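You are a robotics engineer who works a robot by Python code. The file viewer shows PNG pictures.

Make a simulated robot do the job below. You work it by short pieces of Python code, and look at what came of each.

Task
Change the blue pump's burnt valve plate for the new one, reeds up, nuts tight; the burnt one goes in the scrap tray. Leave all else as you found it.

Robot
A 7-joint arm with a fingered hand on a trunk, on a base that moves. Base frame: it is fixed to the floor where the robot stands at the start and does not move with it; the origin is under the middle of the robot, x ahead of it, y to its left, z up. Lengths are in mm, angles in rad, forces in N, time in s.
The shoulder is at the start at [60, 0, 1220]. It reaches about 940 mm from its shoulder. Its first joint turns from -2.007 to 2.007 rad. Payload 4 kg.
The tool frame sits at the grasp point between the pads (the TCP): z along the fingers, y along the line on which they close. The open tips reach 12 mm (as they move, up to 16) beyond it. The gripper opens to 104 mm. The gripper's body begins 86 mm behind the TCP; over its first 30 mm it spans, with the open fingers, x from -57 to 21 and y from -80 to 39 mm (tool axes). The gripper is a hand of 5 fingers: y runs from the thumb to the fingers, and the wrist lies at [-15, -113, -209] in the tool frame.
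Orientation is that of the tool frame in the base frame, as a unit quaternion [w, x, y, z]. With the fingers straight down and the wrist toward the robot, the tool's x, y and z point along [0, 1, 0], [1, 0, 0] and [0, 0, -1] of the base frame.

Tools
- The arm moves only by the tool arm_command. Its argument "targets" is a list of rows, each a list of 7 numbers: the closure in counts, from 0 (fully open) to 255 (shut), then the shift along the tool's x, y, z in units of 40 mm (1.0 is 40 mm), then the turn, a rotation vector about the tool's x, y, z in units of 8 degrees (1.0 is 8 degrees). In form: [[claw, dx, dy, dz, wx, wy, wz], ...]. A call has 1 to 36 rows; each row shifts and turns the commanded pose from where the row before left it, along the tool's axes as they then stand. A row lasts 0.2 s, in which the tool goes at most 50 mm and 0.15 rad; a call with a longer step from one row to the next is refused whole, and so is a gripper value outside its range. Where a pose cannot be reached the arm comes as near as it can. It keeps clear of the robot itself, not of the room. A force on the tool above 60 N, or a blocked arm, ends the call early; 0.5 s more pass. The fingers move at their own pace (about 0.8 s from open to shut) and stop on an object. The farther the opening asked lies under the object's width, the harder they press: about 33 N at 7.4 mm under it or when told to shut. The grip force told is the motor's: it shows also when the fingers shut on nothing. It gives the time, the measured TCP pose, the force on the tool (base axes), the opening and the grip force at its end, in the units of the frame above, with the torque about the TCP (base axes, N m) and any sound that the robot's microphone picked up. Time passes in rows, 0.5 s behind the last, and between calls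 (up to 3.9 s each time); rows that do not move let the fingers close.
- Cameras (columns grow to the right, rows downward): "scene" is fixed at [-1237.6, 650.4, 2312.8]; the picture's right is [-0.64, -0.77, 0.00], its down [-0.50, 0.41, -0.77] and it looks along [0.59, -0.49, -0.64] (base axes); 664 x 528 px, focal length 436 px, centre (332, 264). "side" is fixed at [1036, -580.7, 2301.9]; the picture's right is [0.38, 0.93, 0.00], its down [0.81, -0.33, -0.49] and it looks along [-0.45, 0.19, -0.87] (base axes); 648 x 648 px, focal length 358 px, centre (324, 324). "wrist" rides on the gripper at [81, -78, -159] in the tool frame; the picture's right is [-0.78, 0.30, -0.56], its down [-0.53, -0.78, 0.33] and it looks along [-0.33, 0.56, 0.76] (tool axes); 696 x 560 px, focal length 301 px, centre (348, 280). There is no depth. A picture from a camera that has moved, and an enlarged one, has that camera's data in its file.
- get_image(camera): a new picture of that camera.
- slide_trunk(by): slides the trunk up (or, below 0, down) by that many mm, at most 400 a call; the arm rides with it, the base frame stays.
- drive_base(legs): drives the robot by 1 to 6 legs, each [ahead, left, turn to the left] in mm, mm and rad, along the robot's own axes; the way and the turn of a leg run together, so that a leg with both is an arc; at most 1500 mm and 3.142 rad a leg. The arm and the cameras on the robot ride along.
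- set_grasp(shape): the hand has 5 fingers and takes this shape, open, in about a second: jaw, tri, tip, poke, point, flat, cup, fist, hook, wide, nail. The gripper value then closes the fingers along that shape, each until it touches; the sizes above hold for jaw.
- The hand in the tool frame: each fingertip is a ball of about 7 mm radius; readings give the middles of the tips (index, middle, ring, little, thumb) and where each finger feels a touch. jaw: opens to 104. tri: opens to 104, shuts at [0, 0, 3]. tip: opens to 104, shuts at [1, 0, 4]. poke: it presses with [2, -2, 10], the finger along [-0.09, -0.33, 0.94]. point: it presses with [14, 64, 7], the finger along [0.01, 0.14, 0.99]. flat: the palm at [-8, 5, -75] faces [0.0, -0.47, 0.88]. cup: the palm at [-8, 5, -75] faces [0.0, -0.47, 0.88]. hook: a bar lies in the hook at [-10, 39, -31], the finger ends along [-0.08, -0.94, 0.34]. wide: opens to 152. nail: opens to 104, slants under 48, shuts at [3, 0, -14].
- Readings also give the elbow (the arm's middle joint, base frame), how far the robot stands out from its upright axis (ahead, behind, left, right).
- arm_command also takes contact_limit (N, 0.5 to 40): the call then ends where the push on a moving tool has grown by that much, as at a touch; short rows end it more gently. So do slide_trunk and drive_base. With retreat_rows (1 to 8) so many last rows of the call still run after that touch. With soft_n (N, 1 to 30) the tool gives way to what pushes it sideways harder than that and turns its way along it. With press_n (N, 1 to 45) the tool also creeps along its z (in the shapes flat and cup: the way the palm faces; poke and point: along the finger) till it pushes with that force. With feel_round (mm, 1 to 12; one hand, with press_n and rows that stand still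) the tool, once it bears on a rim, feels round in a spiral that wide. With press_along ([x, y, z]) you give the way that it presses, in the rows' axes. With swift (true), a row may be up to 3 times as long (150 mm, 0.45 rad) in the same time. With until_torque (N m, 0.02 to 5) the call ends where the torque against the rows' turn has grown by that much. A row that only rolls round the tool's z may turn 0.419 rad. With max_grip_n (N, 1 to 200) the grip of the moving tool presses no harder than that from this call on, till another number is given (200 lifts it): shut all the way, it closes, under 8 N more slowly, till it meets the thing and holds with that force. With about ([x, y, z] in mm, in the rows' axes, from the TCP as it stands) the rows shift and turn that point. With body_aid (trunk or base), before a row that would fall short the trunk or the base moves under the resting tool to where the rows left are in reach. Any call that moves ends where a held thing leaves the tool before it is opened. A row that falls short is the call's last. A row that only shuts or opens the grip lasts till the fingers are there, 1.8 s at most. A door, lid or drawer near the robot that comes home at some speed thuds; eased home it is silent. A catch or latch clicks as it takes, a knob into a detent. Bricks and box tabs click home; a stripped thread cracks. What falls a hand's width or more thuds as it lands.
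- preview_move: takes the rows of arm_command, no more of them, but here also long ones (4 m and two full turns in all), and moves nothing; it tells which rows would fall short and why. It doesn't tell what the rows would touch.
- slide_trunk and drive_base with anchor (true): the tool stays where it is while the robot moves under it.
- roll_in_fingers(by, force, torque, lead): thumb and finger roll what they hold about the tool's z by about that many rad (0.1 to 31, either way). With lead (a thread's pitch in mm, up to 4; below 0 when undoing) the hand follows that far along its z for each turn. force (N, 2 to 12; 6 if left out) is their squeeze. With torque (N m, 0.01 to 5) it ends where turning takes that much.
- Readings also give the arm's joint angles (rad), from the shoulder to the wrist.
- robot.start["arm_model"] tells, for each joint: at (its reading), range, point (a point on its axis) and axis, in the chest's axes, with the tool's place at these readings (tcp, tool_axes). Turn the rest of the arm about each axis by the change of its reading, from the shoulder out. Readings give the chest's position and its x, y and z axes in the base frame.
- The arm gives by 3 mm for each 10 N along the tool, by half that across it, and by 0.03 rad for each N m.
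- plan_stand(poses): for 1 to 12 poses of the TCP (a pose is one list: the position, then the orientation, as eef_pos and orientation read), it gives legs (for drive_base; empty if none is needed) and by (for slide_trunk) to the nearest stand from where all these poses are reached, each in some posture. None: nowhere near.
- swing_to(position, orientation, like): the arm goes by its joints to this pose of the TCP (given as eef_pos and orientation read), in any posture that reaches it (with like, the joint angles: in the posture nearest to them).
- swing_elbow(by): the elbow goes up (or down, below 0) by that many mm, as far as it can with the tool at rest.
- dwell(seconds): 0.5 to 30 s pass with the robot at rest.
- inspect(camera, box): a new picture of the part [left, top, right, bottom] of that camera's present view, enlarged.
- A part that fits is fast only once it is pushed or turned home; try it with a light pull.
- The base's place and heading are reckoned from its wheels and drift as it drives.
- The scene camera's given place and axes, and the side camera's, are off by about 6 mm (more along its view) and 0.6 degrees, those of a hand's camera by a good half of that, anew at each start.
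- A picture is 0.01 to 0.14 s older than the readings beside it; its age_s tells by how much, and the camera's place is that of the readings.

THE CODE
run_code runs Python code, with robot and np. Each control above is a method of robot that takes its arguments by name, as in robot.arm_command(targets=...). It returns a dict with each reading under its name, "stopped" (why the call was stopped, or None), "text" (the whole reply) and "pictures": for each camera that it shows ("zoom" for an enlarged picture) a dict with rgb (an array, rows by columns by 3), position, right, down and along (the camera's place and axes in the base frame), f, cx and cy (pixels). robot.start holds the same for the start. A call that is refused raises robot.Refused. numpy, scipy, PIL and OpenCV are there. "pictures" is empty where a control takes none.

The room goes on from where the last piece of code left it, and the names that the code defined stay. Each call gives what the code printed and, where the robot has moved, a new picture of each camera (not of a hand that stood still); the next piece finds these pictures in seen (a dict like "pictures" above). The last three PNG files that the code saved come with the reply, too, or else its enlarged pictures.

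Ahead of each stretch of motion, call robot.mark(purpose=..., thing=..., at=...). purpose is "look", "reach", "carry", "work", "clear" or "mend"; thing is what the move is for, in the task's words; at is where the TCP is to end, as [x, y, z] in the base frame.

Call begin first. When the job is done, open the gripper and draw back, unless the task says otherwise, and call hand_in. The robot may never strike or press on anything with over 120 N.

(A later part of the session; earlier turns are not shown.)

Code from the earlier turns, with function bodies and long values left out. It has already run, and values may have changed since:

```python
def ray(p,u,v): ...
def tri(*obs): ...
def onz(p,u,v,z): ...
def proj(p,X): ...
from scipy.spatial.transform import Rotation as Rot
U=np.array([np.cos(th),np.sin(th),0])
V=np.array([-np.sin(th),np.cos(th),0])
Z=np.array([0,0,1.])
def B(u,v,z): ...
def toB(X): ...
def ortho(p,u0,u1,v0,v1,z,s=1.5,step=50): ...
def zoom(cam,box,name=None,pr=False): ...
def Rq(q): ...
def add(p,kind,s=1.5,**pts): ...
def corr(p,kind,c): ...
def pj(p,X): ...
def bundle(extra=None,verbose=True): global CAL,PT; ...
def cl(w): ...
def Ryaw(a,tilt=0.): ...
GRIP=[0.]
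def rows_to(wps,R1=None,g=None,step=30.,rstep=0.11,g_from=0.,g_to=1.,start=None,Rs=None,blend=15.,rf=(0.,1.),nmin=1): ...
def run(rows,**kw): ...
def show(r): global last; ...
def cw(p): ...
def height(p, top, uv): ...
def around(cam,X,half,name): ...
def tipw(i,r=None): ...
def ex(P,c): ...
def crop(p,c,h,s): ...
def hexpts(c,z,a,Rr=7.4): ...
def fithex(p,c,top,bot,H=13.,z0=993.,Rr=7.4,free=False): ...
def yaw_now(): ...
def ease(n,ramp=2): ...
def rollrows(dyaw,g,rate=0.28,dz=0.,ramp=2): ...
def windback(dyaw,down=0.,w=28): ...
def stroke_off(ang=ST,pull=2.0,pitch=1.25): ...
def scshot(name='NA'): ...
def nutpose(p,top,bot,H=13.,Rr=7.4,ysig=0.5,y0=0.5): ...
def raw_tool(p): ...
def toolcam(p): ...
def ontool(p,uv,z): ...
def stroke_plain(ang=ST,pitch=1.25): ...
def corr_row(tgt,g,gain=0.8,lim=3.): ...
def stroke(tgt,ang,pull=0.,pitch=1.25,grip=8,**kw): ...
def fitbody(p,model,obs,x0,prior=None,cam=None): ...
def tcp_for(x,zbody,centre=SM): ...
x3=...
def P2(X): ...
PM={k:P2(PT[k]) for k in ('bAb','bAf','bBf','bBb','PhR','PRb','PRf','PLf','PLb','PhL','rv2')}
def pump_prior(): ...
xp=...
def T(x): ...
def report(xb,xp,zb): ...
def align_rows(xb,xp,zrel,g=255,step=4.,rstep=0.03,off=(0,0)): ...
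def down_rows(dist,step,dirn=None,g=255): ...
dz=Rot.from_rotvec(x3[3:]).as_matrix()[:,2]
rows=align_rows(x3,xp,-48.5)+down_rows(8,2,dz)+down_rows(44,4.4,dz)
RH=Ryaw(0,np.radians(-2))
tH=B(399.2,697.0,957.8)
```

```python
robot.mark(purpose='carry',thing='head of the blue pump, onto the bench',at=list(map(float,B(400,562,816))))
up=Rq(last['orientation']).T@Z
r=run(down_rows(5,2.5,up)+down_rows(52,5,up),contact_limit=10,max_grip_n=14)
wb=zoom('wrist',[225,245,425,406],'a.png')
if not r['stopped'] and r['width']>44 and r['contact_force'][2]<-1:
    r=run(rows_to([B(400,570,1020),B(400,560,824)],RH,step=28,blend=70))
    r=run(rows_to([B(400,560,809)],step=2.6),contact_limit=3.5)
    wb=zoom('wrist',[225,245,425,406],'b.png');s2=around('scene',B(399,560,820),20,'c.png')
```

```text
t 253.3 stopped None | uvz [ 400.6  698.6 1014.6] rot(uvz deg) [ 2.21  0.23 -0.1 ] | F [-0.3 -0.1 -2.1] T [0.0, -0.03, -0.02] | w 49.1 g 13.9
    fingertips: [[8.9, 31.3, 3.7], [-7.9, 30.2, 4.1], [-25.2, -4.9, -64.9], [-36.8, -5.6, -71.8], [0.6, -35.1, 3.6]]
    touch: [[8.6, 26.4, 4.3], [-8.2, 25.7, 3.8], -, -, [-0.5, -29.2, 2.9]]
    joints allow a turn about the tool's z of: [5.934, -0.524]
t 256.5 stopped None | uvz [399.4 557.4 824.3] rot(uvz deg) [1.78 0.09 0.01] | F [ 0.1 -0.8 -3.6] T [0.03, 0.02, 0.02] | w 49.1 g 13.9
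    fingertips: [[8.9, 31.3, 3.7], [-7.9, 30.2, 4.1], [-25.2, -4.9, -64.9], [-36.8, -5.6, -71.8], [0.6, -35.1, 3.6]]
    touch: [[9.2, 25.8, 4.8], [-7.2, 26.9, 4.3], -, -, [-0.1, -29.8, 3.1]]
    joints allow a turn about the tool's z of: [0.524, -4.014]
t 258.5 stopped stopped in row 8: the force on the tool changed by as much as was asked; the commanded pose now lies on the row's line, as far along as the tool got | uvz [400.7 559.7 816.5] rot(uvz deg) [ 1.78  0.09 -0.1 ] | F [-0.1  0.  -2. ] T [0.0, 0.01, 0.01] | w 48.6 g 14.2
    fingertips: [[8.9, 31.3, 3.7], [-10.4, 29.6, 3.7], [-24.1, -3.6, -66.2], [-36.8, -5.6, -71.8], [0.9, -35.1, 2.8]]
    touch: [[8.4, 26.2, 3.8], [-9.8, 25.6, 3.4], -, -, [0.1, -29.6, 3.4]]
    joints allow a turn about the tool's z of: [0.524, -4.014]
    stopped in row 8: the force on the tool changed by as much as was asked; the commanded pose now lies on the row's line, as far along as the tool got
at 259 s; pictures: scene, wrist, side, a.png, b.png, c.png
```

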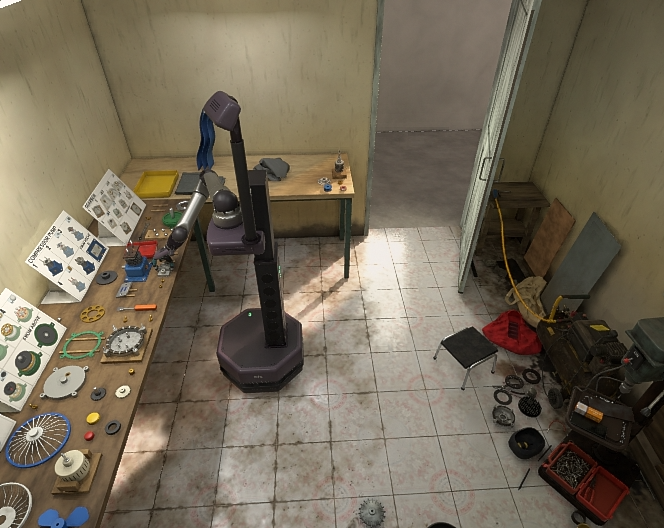

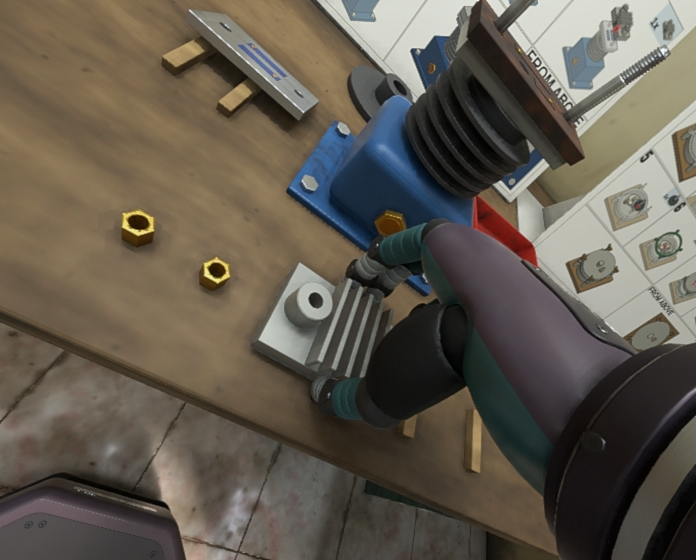

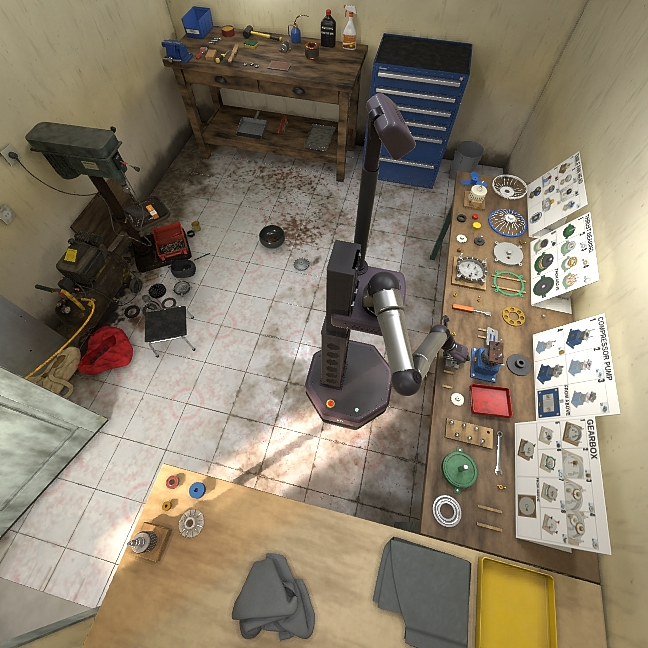

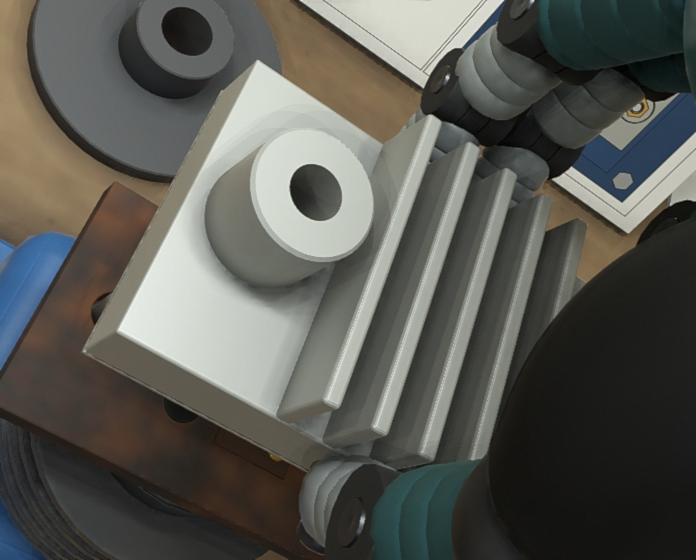

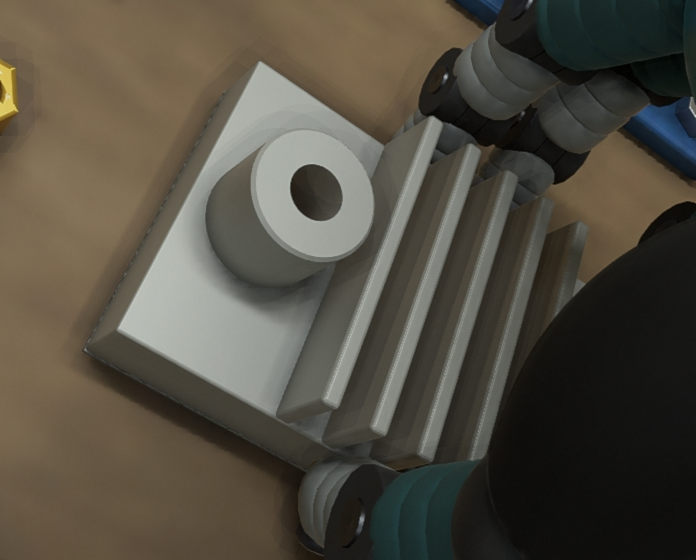

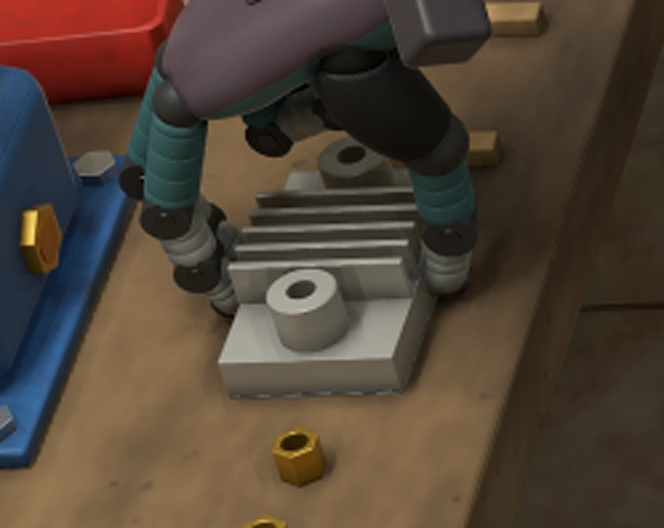

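```python
HSET=dict(tcp=np.array(last['eef_pos']),q=last['orientation'],pic=wb)
s3=around('scene',B(410,560,860),20,'a.png');s4=around('side',B(410,560,860),22,'b.png')
wq=zoom('wrist',[370,240,486,333],'c.png')
def onu(p,uv,u):
    o,d=ray(p,*uv);return o+d*(u-o@U)/(d@U)
q=corr(s2,'scene',CAL);Rm=Rq(last['orientation'])
for uv in [(268,132),(268,155),(340,125),(218,305),(447,275)]:
    print(uv,[(Rm.T@(onu(q,uv,400.3-x)-last['eef_pos'])).round(0) for x in (9,0,-25,-37)])
```

```text
(268, 132) [array([ 10.,   6., -67.]), array([  1.,   9., -59.]), array([-24.,  19., -39.]), array([-36.,  24., -29.])]
(268, 155) [array([ 10.,   8., -57.]), array([  1.,  11., -50.]), array([-24.,  21., -29.]), array([-36.,  26., -19.])]
(340, 125) [array([ 10., -17., -69.]), array([  1., -14., -62.]), array([-25.,  -4., -41.]), array([-37.,   1., -32.])]
(218, 305) [array([ 9., 37.,  6.]), array([ 0., 41., 14.]), array([-25.,  52.,  35.]), array([-37.,  57.,  46.])]
(447, 275) [array([  9., -38.,  -5.]), array([  0., -35.,   3.]), array([-25., -25.,  24.]), array([-37., -21.,  34.])]
at 259 s; pictures: a.png, b.png, c.png
```

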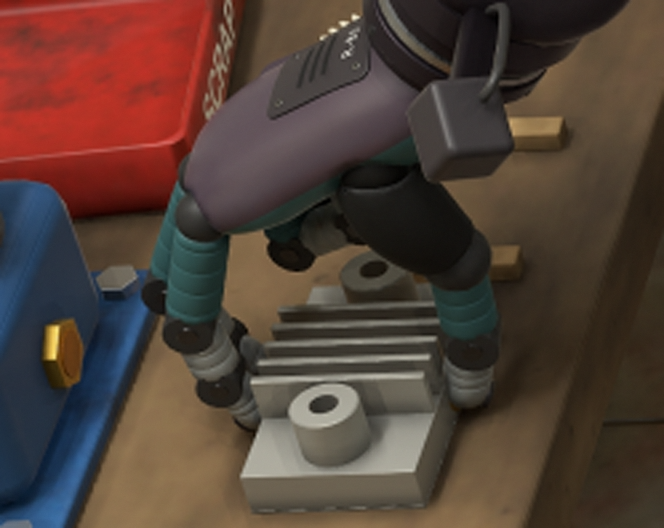

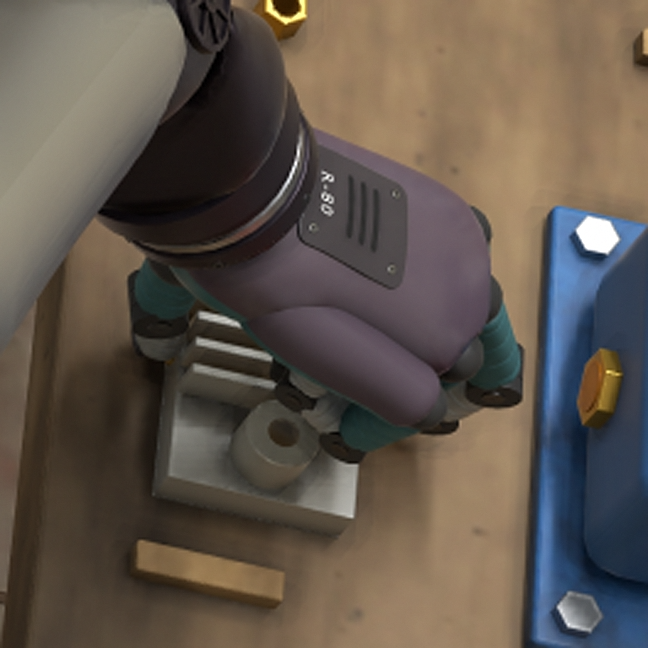

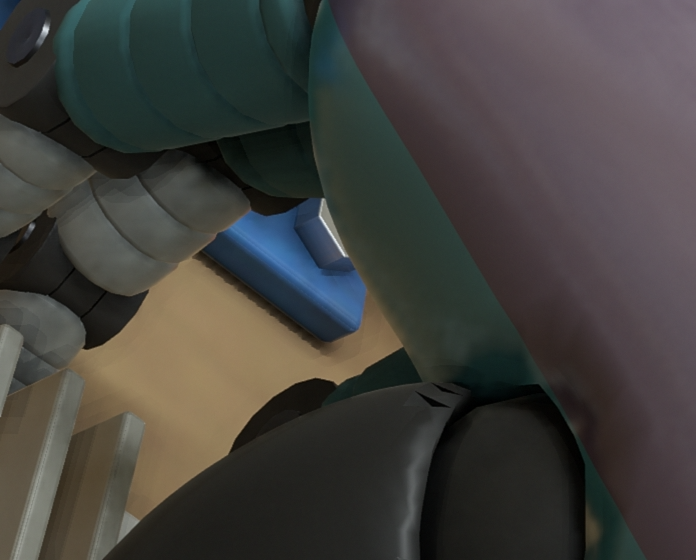

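```python
robot.mark(purpose='clear',thing='head of the blue pump',at=list(map(float,B(400,560,860))))
r=run([[cl(70),0,0,-0.3/40,0,0,0],[cl(70),0,0,0,0,0,0],[cl(70),0,0,0,0,0,0]])
if 'touch' not in r['text']:
    wh=zoom('wrist',[225,245,425,406],'a.png')
    RP=Ryaw(0,np.radians(-0.7))
    robot.mark(purpose='reach',thing='burnt valve plate',at=list(map(float,B(399.4,697.5,945.4))))
    r=run(rows_to([B(400,565,1010),B(399.4,697.5,1010)],RP,g=cl(100),step=36,blend=70,g_from=0.5))
    r=robot.set_grasp(shape='jaw');show(r);GRIP[0]=0
    wb=zoom('wrist',[205,280,385,425],'b.png');wc=zoom('wrist',[35,222,205,359],'c.png')
```

```text
t 260.0 stopped None | uvz [400.3 559.5 816.5] rot(uvz deg) [ 1.78  0.09 -0.1 ] | F [-0.1  0.2  0.4] T [0.01, 0.02, -0.02] | w 71.2 g 0.1
    mean force: [0.19, 0.02, 0.49]
    fingertips: [[8.9, 41.7, 4.2], [-8.9, 42.2, 3.9], [-24.8, -7.3, -55.8], [-36.0, -7.5, -63.5], [0.3, -42.5, 3.3]]
    joints allow a turn about the tool's z of: [0.524, -4.014]
t 262.7 stopped None | uvz [ 398.7  695.6 1007.9] rot(uvz deg) [ 0.69 -0.26  0.52] | F [-0.2  0.6 -0.7] T [0.01, 0.04, 0.05] | w 98.0 g 0.1
    fingertips: [[8.4, 57.0, 4.6], [-8.8, 57.5, 4.0], [-24.9, -7.2, -54.8], [-37.2, -8.3, -61.1], [-0.1, -58.9, 1.7]]
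    joints allow a turn about the tool's z of: [5.934, -0.524]
t 263.6 stopped None | uvz [ 398.6  695.5 1007.7] rot(uvz deg) [ 0.8  -0.22  0.52] | F [-0.5 -0.3  0.1] T [0.01, 0.01, 0.0] | w 100.5 g 0.2
    fingertips: [[5.2, 57.8, 2.7], [-11.6, 59.3, 4.4], [-26.2, 51.0, 2.4], [-44.0, 48.9, -14.0], [0.1, -59.1, 1.8]]
at 264 s; pictures: scene, wrist, side, a.png, b.png, c.png
```

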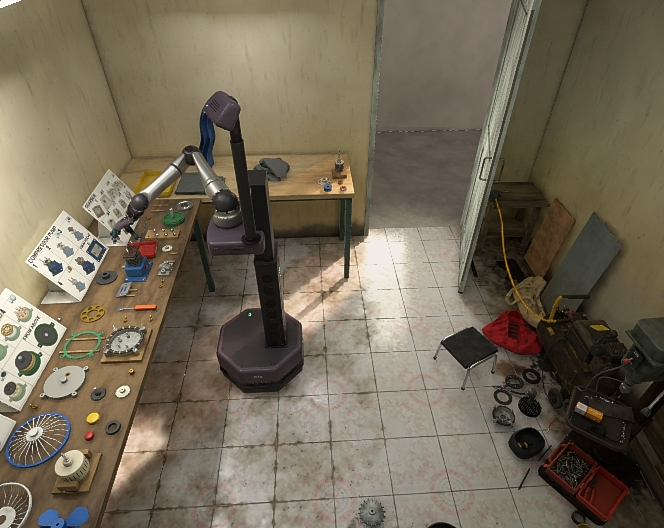

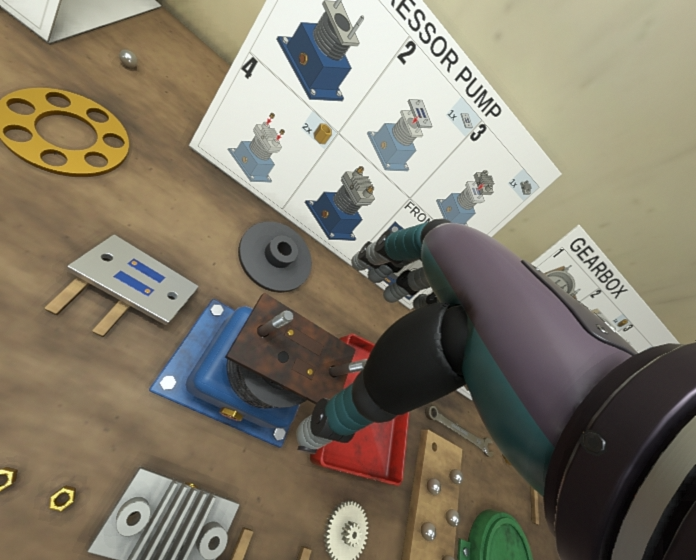

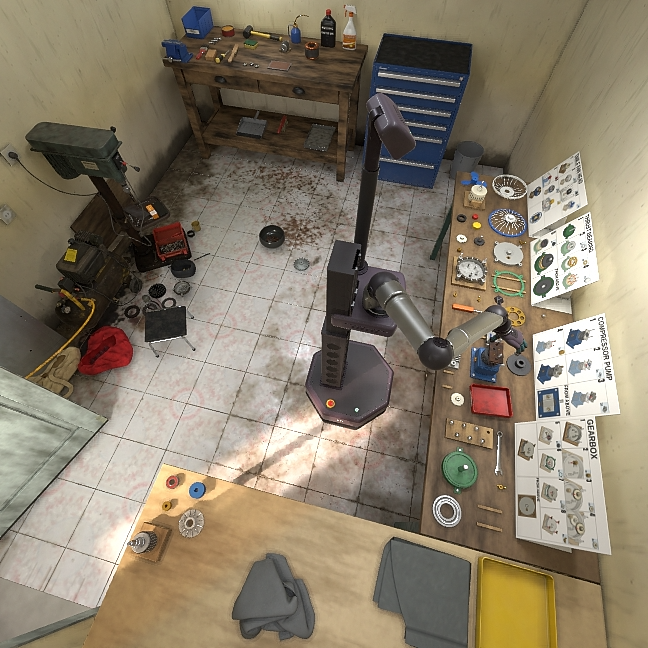

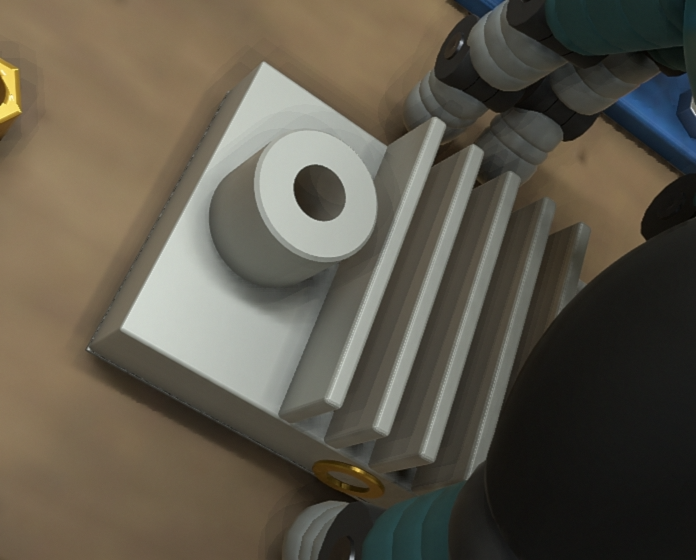

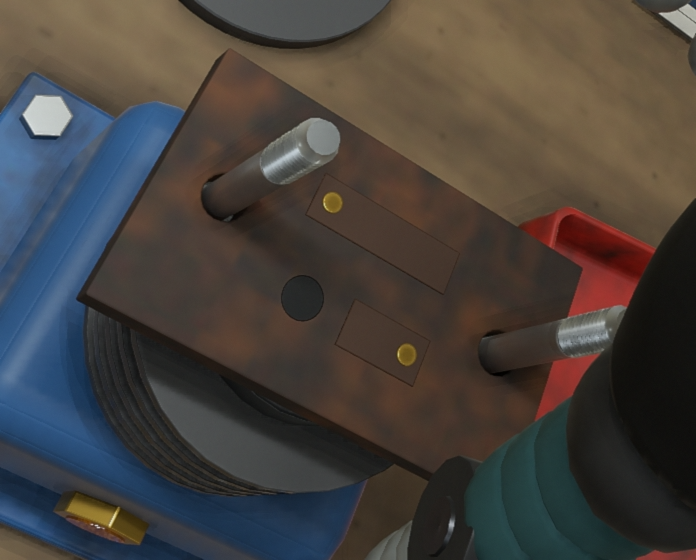

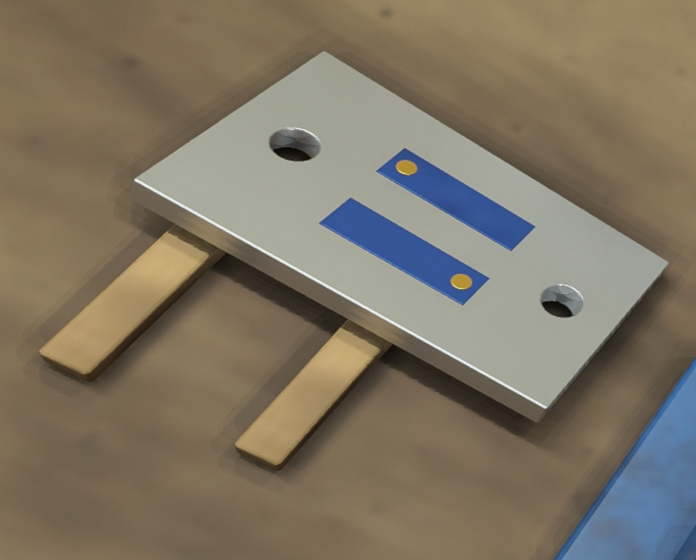

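```python
PLM=dict(Lb=(47.5,27.5,0),Lf=(47.5,-27.5,0),Rb=(-47.5,27.5,0),Rf=(-47.5,-27.5,0),hL=(34,0,0),hR=(-34,0,0),rv1=(13.6,10.5,-0.8),rv2=(-13.6,-10.5,-0.8))
xp0=pump_prior();print(xp0[:3].round(1),np.degrees(xp0[3:]).round(2))
PM['sA']=P2(B(365.4,697.0,990.4));PM['sB']=P2(B(433.3,696.4,990.4))
xp=fitbody(wb,PM,dict(bAb=(47,115),sA=(322,136)),xp0,prior=[0.8,0.8,0.8,0.003,0.003,0.003])
xb=fitbody(wb,PLM,dict(Lb=(229,49),Lf=(86,292),Rb=(582,269),rv1=(332,202),rv2=(407,355)),xp0+[0,0,15,0,0,0],prior=[2,2,2,0.004,0.004,0.02])
report(xb,xp,0)
def go_rel(xb,xwant,g,step=16,**kw):
    """rows after which the body has the pose xwant in the tool frame"""
    D=T(xb)@np.linalg.inv(T(np.array(xwant,float)))
    print('shift',D[:3,3].round(2),'turn',np.degrees(Rot.from_matrix(D[:3,:3]).as_rotvec()).round(2))
    return rows_to([D[:3,3]],D[:3,:3],g=g,start=np.zeros(3),Rs=np.eye(3),step=step,**kw)
rows=go_rel(xb,[0,-1,-0.2,np.radians(0.7),0,0],cl(68),g_to=0.7)
r=run(rows+[[cl(66),0,0,0,0,0,0],[255,0,0,0,0,0,0],[255,0,0,0,0,0,0]],max_grip_n=13)
wb=zoom('wrist',[225,245,425,406],'a.png');s2=around('scene',B(399,697,960),20,'b.png');s1=around('side',B(399,697,960),20,'c.png')
```

```text
[-0.6  0.5 47.4] [0.8  0.22 0.52]
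pos [-0.52 -1.03 48.16] rot deg [0.76 0.18 0.48] sd [0.2 0.3 0.7] [0.1 0.1 0.2] cost 2.5
pos [-0.43 -1.55 63.69] rot deg [0.91 0.15 0.89] sd [0.2 0.2 0.6] [0.2 0.2 0.2] cost 7.7
body in pump frame: rot [ 0.15 -0.02  0.41] holes [array([34. , -0.1, 15.6]), array([-34. ,  -0.6,  15.5])]
shift [-0.45 -0.56 63.9 ] turn [0.21 0.15 0.89]
t 266.8 stopped None | uvz [398.4 698.6 944.2] rot(uvz deg) [ 0.69 -0.26 -0.46] | F [ 0.4  0.  -0.4] T [-0.01, -0.02, 0.0] | w 50.0 g 12.8
    mean force: [0.08, -0.12, 0.01]
    fingertips: [[5.2, 32.4, 4.2], [-11.6, 32.0, 4.1], [-28.1, 30.6, 0.3], [-42.4, 41.1, -11.7], [0.4, -34.6, 3.5]]
    touch: [[5.3, 26.8, 3.1], [-10.9, 26.9, 4.1], [-28.1, 26.2, 1.8], -, [0.0, -28.6, 1.9]]
    joints allow a turn about the tool's z of: [5.585, -0.524]
at 267 s; pictures: scene, wrist, side, a.png, b.png, c.png
```

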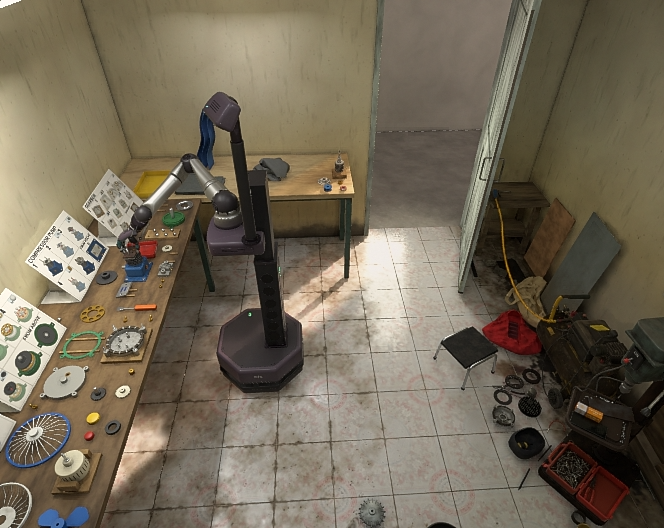

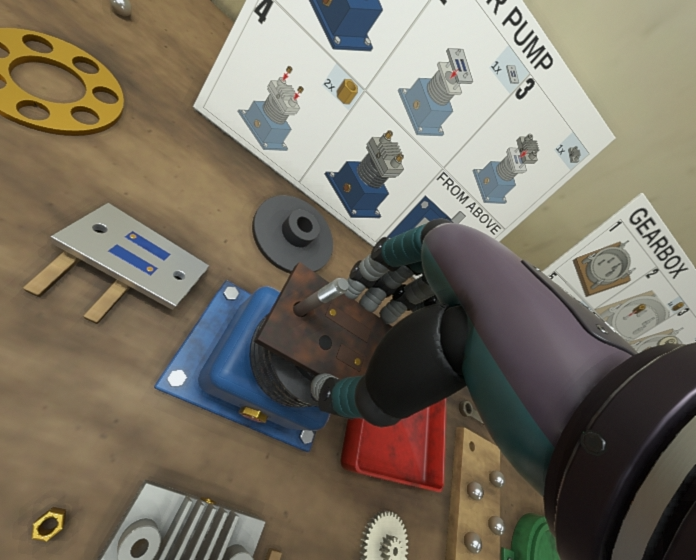

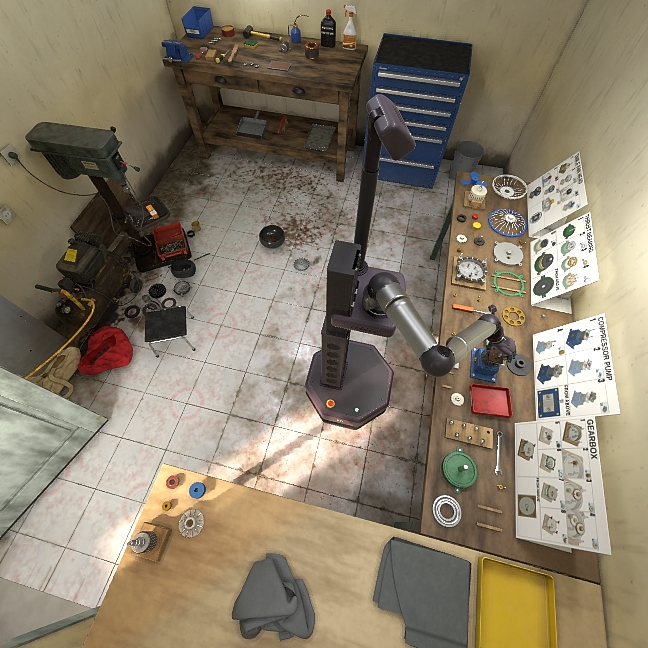

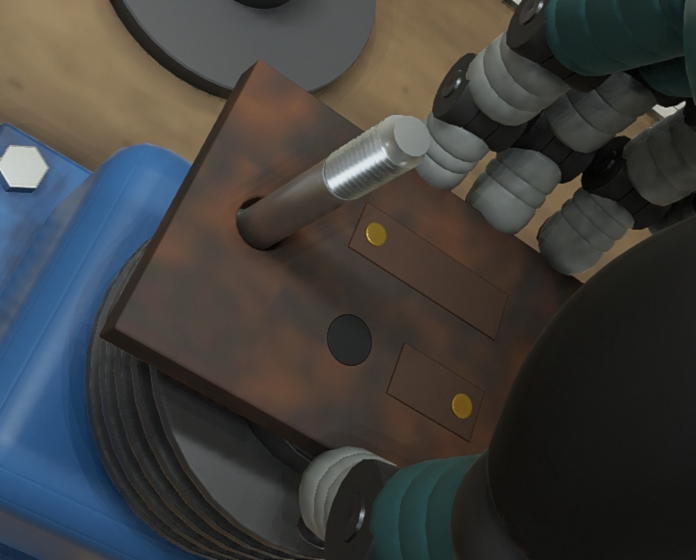

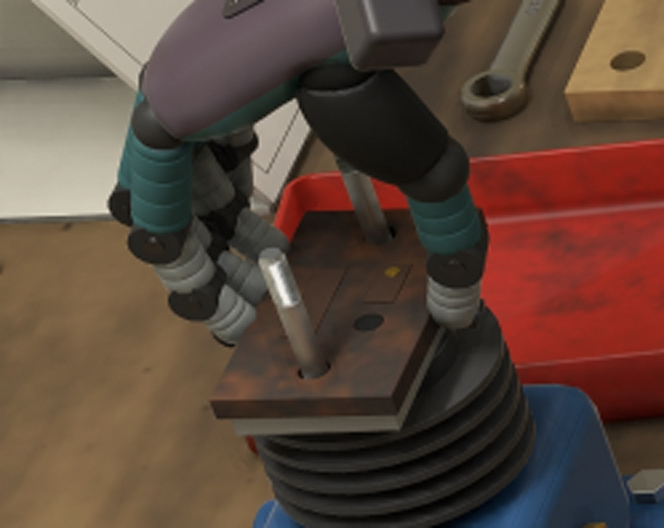

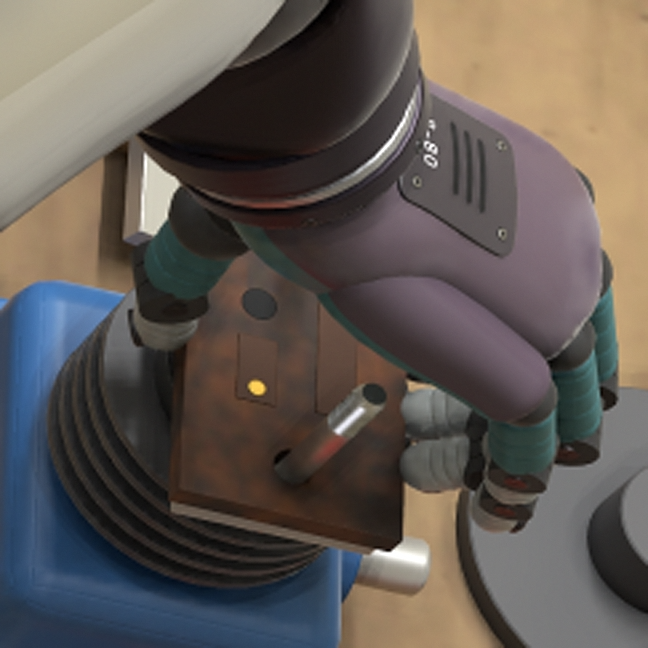

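```python
BG=dict(tcp=np.array(last['eef_pos']),q=last['orientation'],pic=wb)
robot.mark(purpose='carry',thing='burnt valve plate, to the scrap tray',at=list(map(float,B(570,720,818))))
up=Rq(last['orientation']).T@Z
r=run(down_rows(5,2.5,up)+down_rows(60,5,up),contact_limit=9)
wb=zoom('wrist',[225,245,425,406],'a.png')
zs=zoom('side',[462,376,522,426],'b.png');zc=zoom('scene',[128,230,168,262],'c.png')
```

```text
t 270.1 stopped None | uvz [ 399.2  697.5 1011.2] rot(uvz deg) [ 0.54 -0.19 -0.72] | F [-0.4  0.7 -2.8] T [0.0, 0.02, 0.02] | w 49.4 g 13.4
    fingertips: [[5.2, 32.4, 4.2], [-11.6, 32.0, 4.1], [-28.5, 28.2, -0.7], [-43.2, 41.1, -11.9], [-0.3, -33.9, 2.9]]
    touch: [[7.4, 27.0, 4.5], [-11.3, 26.9, 4.2], [-27.4, 26.9, 6.6], -, [0.5, -29.4, 3.2]]
    joints allow a turn about the tool's z of: [5.934, -0.524]
at 270 s; pictures: scene, wrist, side, a.png, b.png, c.png
```

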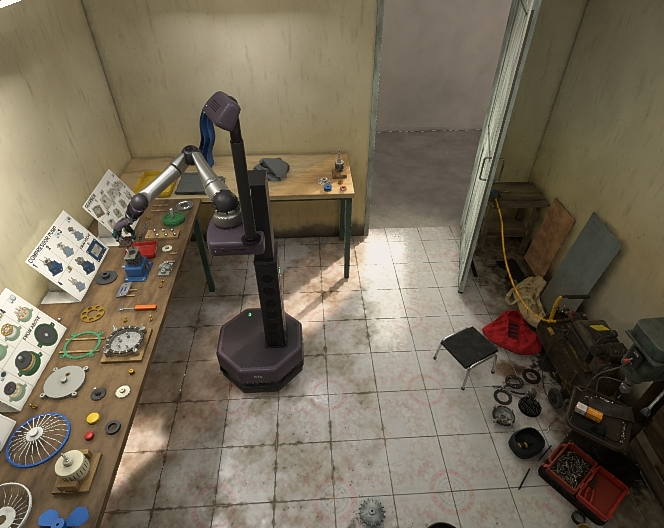

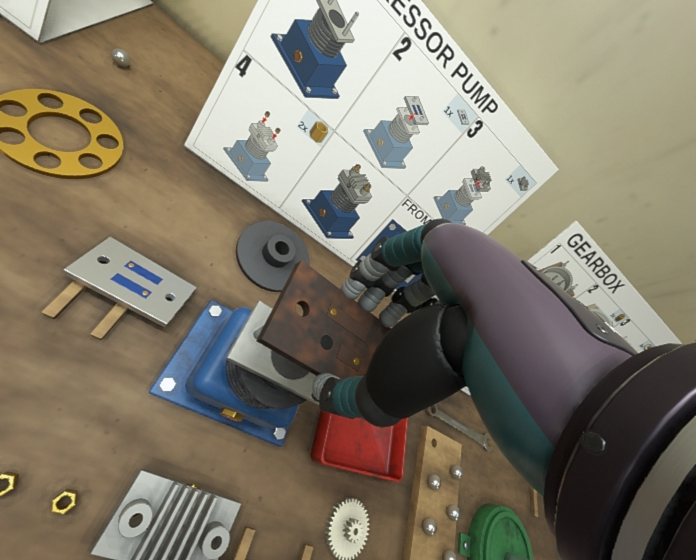

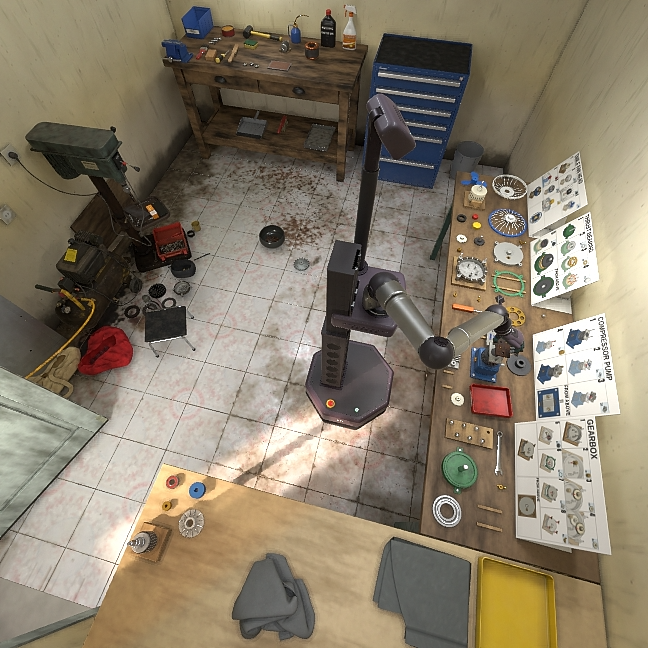

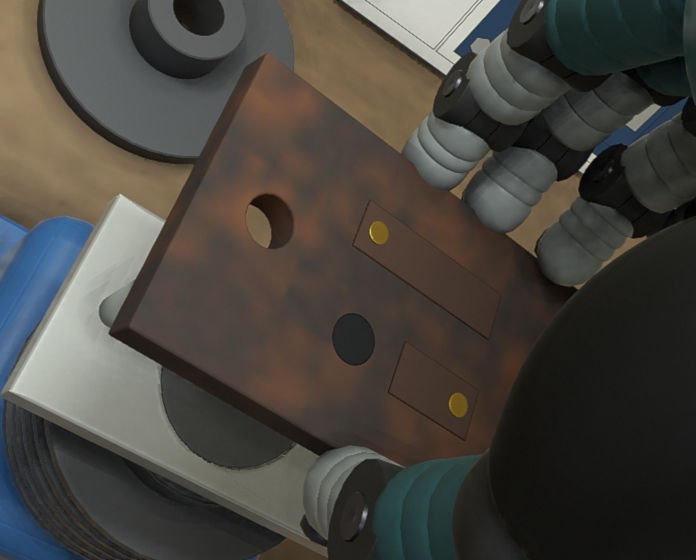

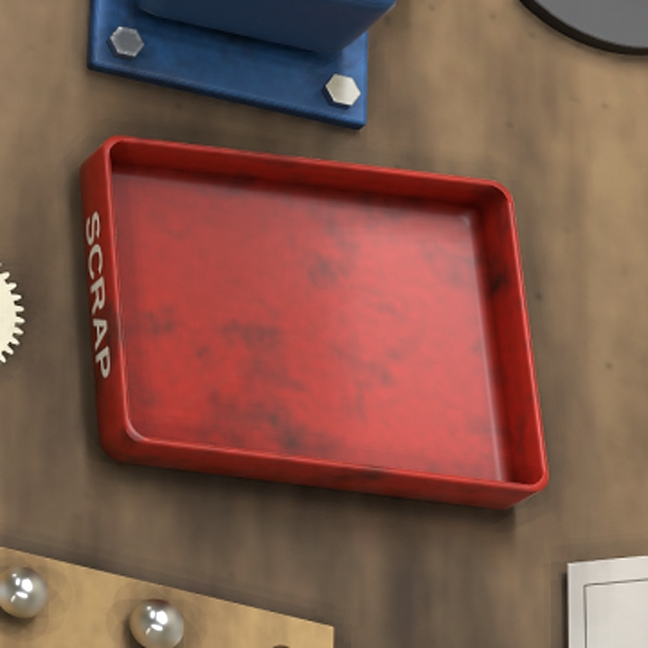

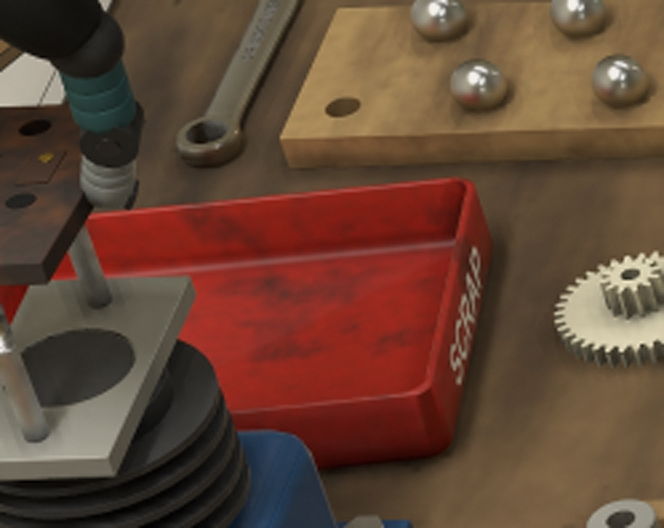

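```python
xg=fitbody(BG['pic'],PLM,dict(Lb=(258,61),Lf=(114,330),rv1=(376,234),rv2=(462,405)),[0,-1,0,0,0,0],prior=[3,3,3,0.1,0.1,0.1])
xb=fitbody(wb,PLM,dict(Lb=(269,52),Lf=(130,328),rv1=(379,232),rv2=(458,404),hL=(269,221)),[0,-1,0,0,0,0],prior=[3,3,3,0.1,0.1,0.1])
qs=corr(zs,'side',CAL);qc=corr(zc,'scene',CAL)
print([ (toB(a),b) for a,b in [tri((qs,104,135),(qc,429,392)),tri((qs,127,440),(qc,473,178))]])
C=[onz(qs,*uv,826) for uv in [(104,135),(511,183),(549,490),(127,440)]]
print([toB(c) for c in C],toB(np.mean(C,0)));e=C[1]-C[0]+C[2]-C[3];print('tray yaw',np.degrees(np.arctan2(-(e@U),e@V)))
```

```text
pos [-0.82 -1.34  0.19] rot deg [-0.33 -1.29  0.46] sd [0.3 0.4 0.6] [0.9 0.7 0.2] cost 3.9
pos [-1.01 -0.87  0.87] rot deg [ 0.24  5.5  -0.47] sd [0.3 0.4 0.6] [0.7 0.5 0.2] cost 6.0
[(array([514. , 639.7, 832. ]), [0.1, 0.1]), (array([636.2, 653.6, 831.3]), [0.4, 0.4])]
[array([511.3, 641.7, 826. ]), array([493.8, 800. , 826. ]), array([616.3, 812.6, 826. ]), array([634.4, 655. , 826. ])] [564.  727.4 826. ]
tray yaw 6.447989069302957
at 270 s; pictures: none, as the robot has not moved
```

```python
Rb=Ryaw(np.radians(6.4));Rt=Rb@Rot.from_rotvec(xb[3:]).as_matrix().T
t=B(565,722,0)-Rt@xb[:3];t[2]=0;print(toB(t))
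r=run(rows_to([t+Z*1015-U*8,t+Z*850],Rt,step=32,blend=90))
wb=zoom('wrist',[205,225,465,434],'a.png');zs=zoom('side',[462,366,522,426],'b.png')
```

```text
[563.8 722.7   0. ]
t 273.3 stopped None | uvz [564.8 723.9 848.9] rot(uvz deg) [ 0.86 -5.26  5.74] | F [ 0.3 -0.8 -1.9] T [-0.01, 0.02, 0.0] | w 49.4 g 13.1
    fingertips: [[5.2, 32.4, 4.2], [-11.6, 32.0, 4.1], [-27.2, 28.0, 0.4], [-43.2, 41.1, -11.9], [-0.3, -33.9, 2.9]]
    touch: [[6.2, 26.5, 4.0], [-11.0, 26.7, 5.5], [-28.1, 26.9, 7.1], -, [0.0, -28.9, 3.2]]
    joints allow a turn about the tool's z of: [4.189, -0.175]
at 273 s; pictures: scene, wrist, side, a.png, b.png
```

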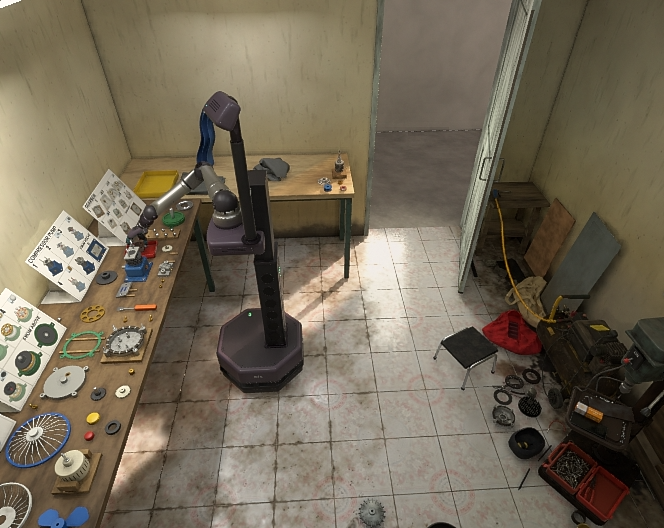

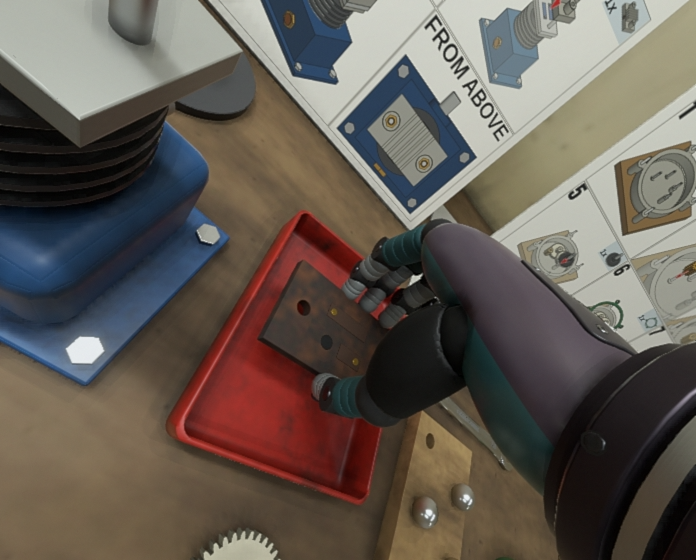

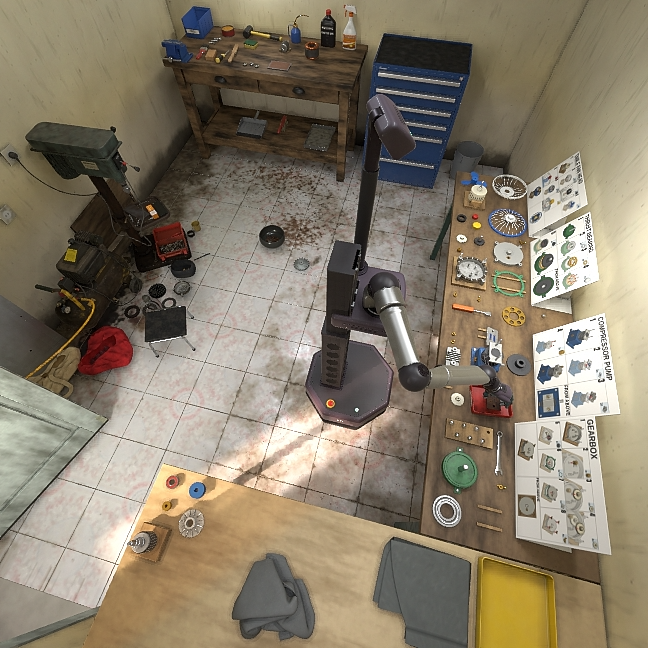

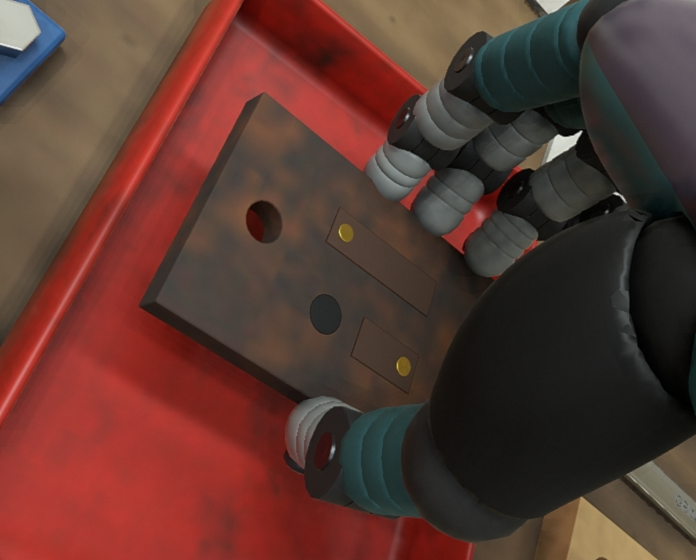

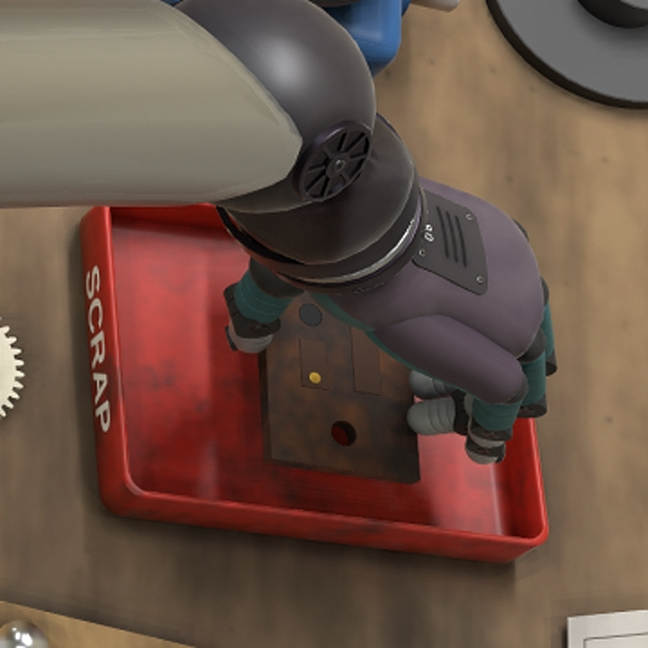

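```python
print('camera',toB(seen['wrist']['position']))
dn=-Rq(last['orientation']).T@Z
r=run(down_rows(24,5,dn)+down_rows(15,2.5,dn),contact_limit=3.5)
wb=zoom('wrist',[205,225,465,434],'a.png');zc=zoom('scene',[118,222,168,262],'b.png')
```

```text
camera [476.1 635.1 996.8]
t 276.1 stopped stopped in row 11: the force on the tool changed by as much as was asked; the commanded pose now lies on the row's line, as far along as the tool got | uvz [562.4 723.1 816.4] rot(uvz deg) [ 0.86 -5.26  5.74] | F [ 0.3 -0.1 -1.5] T [0.02, -0.06, 0.02] | w 49.4 g 13.1
    fingertips: [[5.2, 32.4, 4.2], [-11.6, 32.0, 4.1], [-27.7, 26.7, 0.7], [-43.2, 41.1, -11.9], [-0.3, -33.9, 2.9]]
    touch: [[6.5, 27.8, 4.2], [-11.0, 26.6, 5.0], [-27.8, 27.1, 6.7], -, [-0.3, -29.1, 2.6]]
    joints allow a turn about the tool's z of: [1.047, -0.175]
    stopped in row 11: the force on the tool changed by as much as was asked; the commanded pose now lies on the row's line, as far along as the tool got
at 276 s; pictures: scene, wrist, side, a.png, b.png
```

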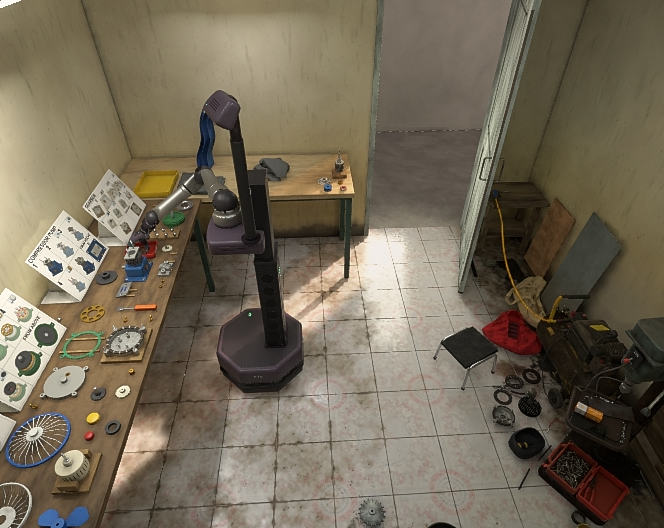

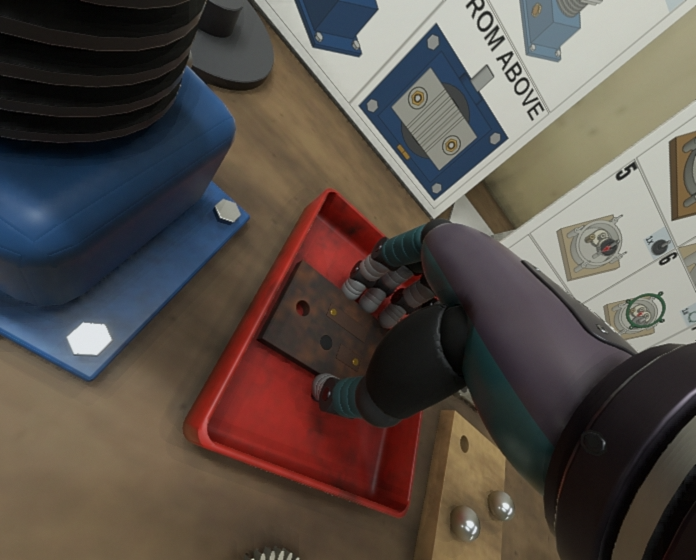

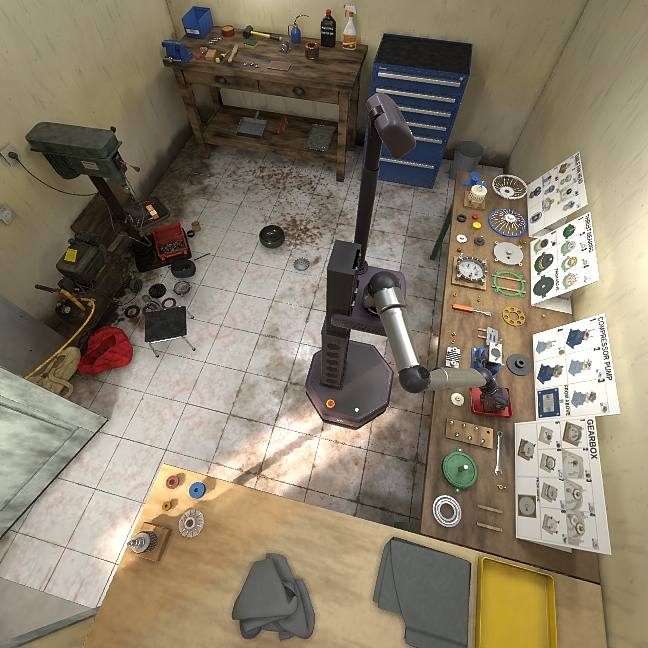

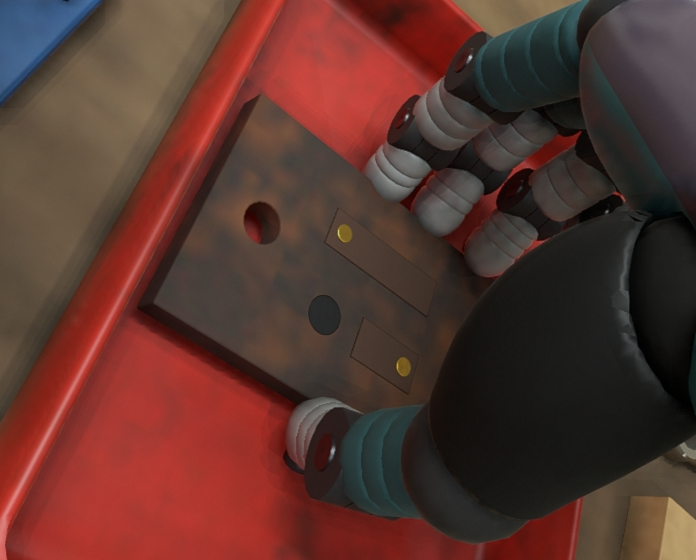

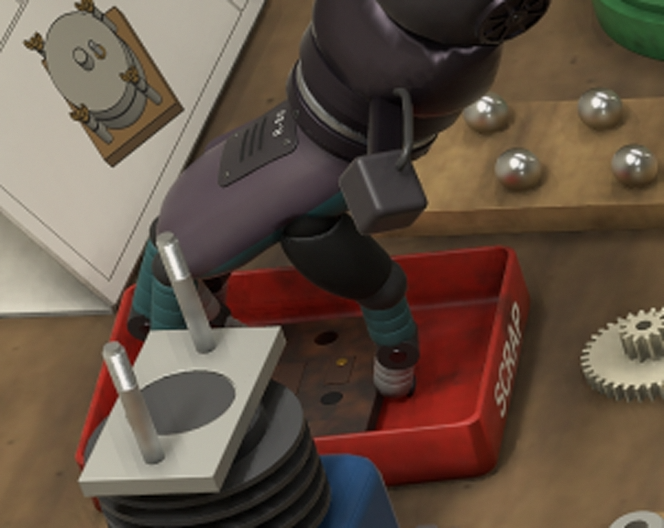

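```python
robot.mark(purpose='clear',thing='burnt valve plate',at=list(map(float,B(563,723,900))))
r=run([[cl(68),0,0,-0.3/40,0,0,0],[cl(68),0,0,0,0,0,0],[cl(68),0,0,0,0,0,0]])
if 'touch' not in r['text']:
    RN=Ryaw(np.radians(-2.1),np.radians(11.5))
    robot.mark(purpose='reach',thing='new valve plate',at=list(map(float,B(252,729.5,818.5))))
    rows=rows_to([B(563,723,1018),B(250,725,1018),B(250,728,862)],RN,g=cl(100),step=42,blend=75,g_from=0.3,rf=(0.2,0.95))
    print(len(rows));r=run(rows)
    r=robot.set_grasp(shape='tri');show(r);GRIP[0]=0;print(last['joint angles'],toB(last['elbow']))
    wb=zoom('wrist',[205,260,405,421],'a.png');zs=zoom('side',[462,376,522,426],'b.png')
```

```text
t 277.6 stopped None | uvz [562.  723.1 816.6] rot(uvz deg) [ 0.86 -5.26  5.74] | F [ 0.1 -0.3 -0.9] T [0.03, -0.01, 0.0] | w 69.0 g 0.0
    mean force: [-0.28, -0.13, -0.12]
    fingertips: [[5.9, 40.8, 4.3], [-11.3, 40.8, 4.4], [-26.9, 41.6, -0.9], [-41.9, 40.3, -12.3], [0.8, -42.8, 2.3]]
    joints allow a turn about the tool's z of: [1.047, -0.175]
19
t 282.3 stopped None | uvz [249.5 726.7 861.9] rot(uvz deg) [-11.69  -0.05  -1.62] | F [ 0.  -2.2  0. ] T [0.01, -0.01, 0.0] | w 96.3 g 0.1
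    fingertips: [[6.5, 54.4, 4.1], [-11.1, 56.8, 4.4], [-28.5, 57.5, 1.0], [-43.5, 55.5, -19.2], [-0.6, -57.5, 1.8]]
    joints allow a turn about the tool's z of: [2.094, -0.698]
t 283.2 stopped None | uvz [251.2 728.1 861.3] rot(uvz deg) [-11.69  -0.05  -1.62] | F [ 1.5  0.3 -0.3] T [0.03, 0.03, 0.02] | w 99.0 g 0.2
    fingertips: [[7.5, 57.9, 2.5], [-9.0, 57.9, 4.3], [-25.4, -8.0, -49.7], [-37.3, -9.0, -55.0], [0.0, -58.7, 2.2]]
[0.419, 1.484, 1.082, 1.508, 1.213, -0.923, -1.82] [ 533.4  495.5 1252.4]
at 283 s; pictures: scene, wrist, side, a.png, b.png
```

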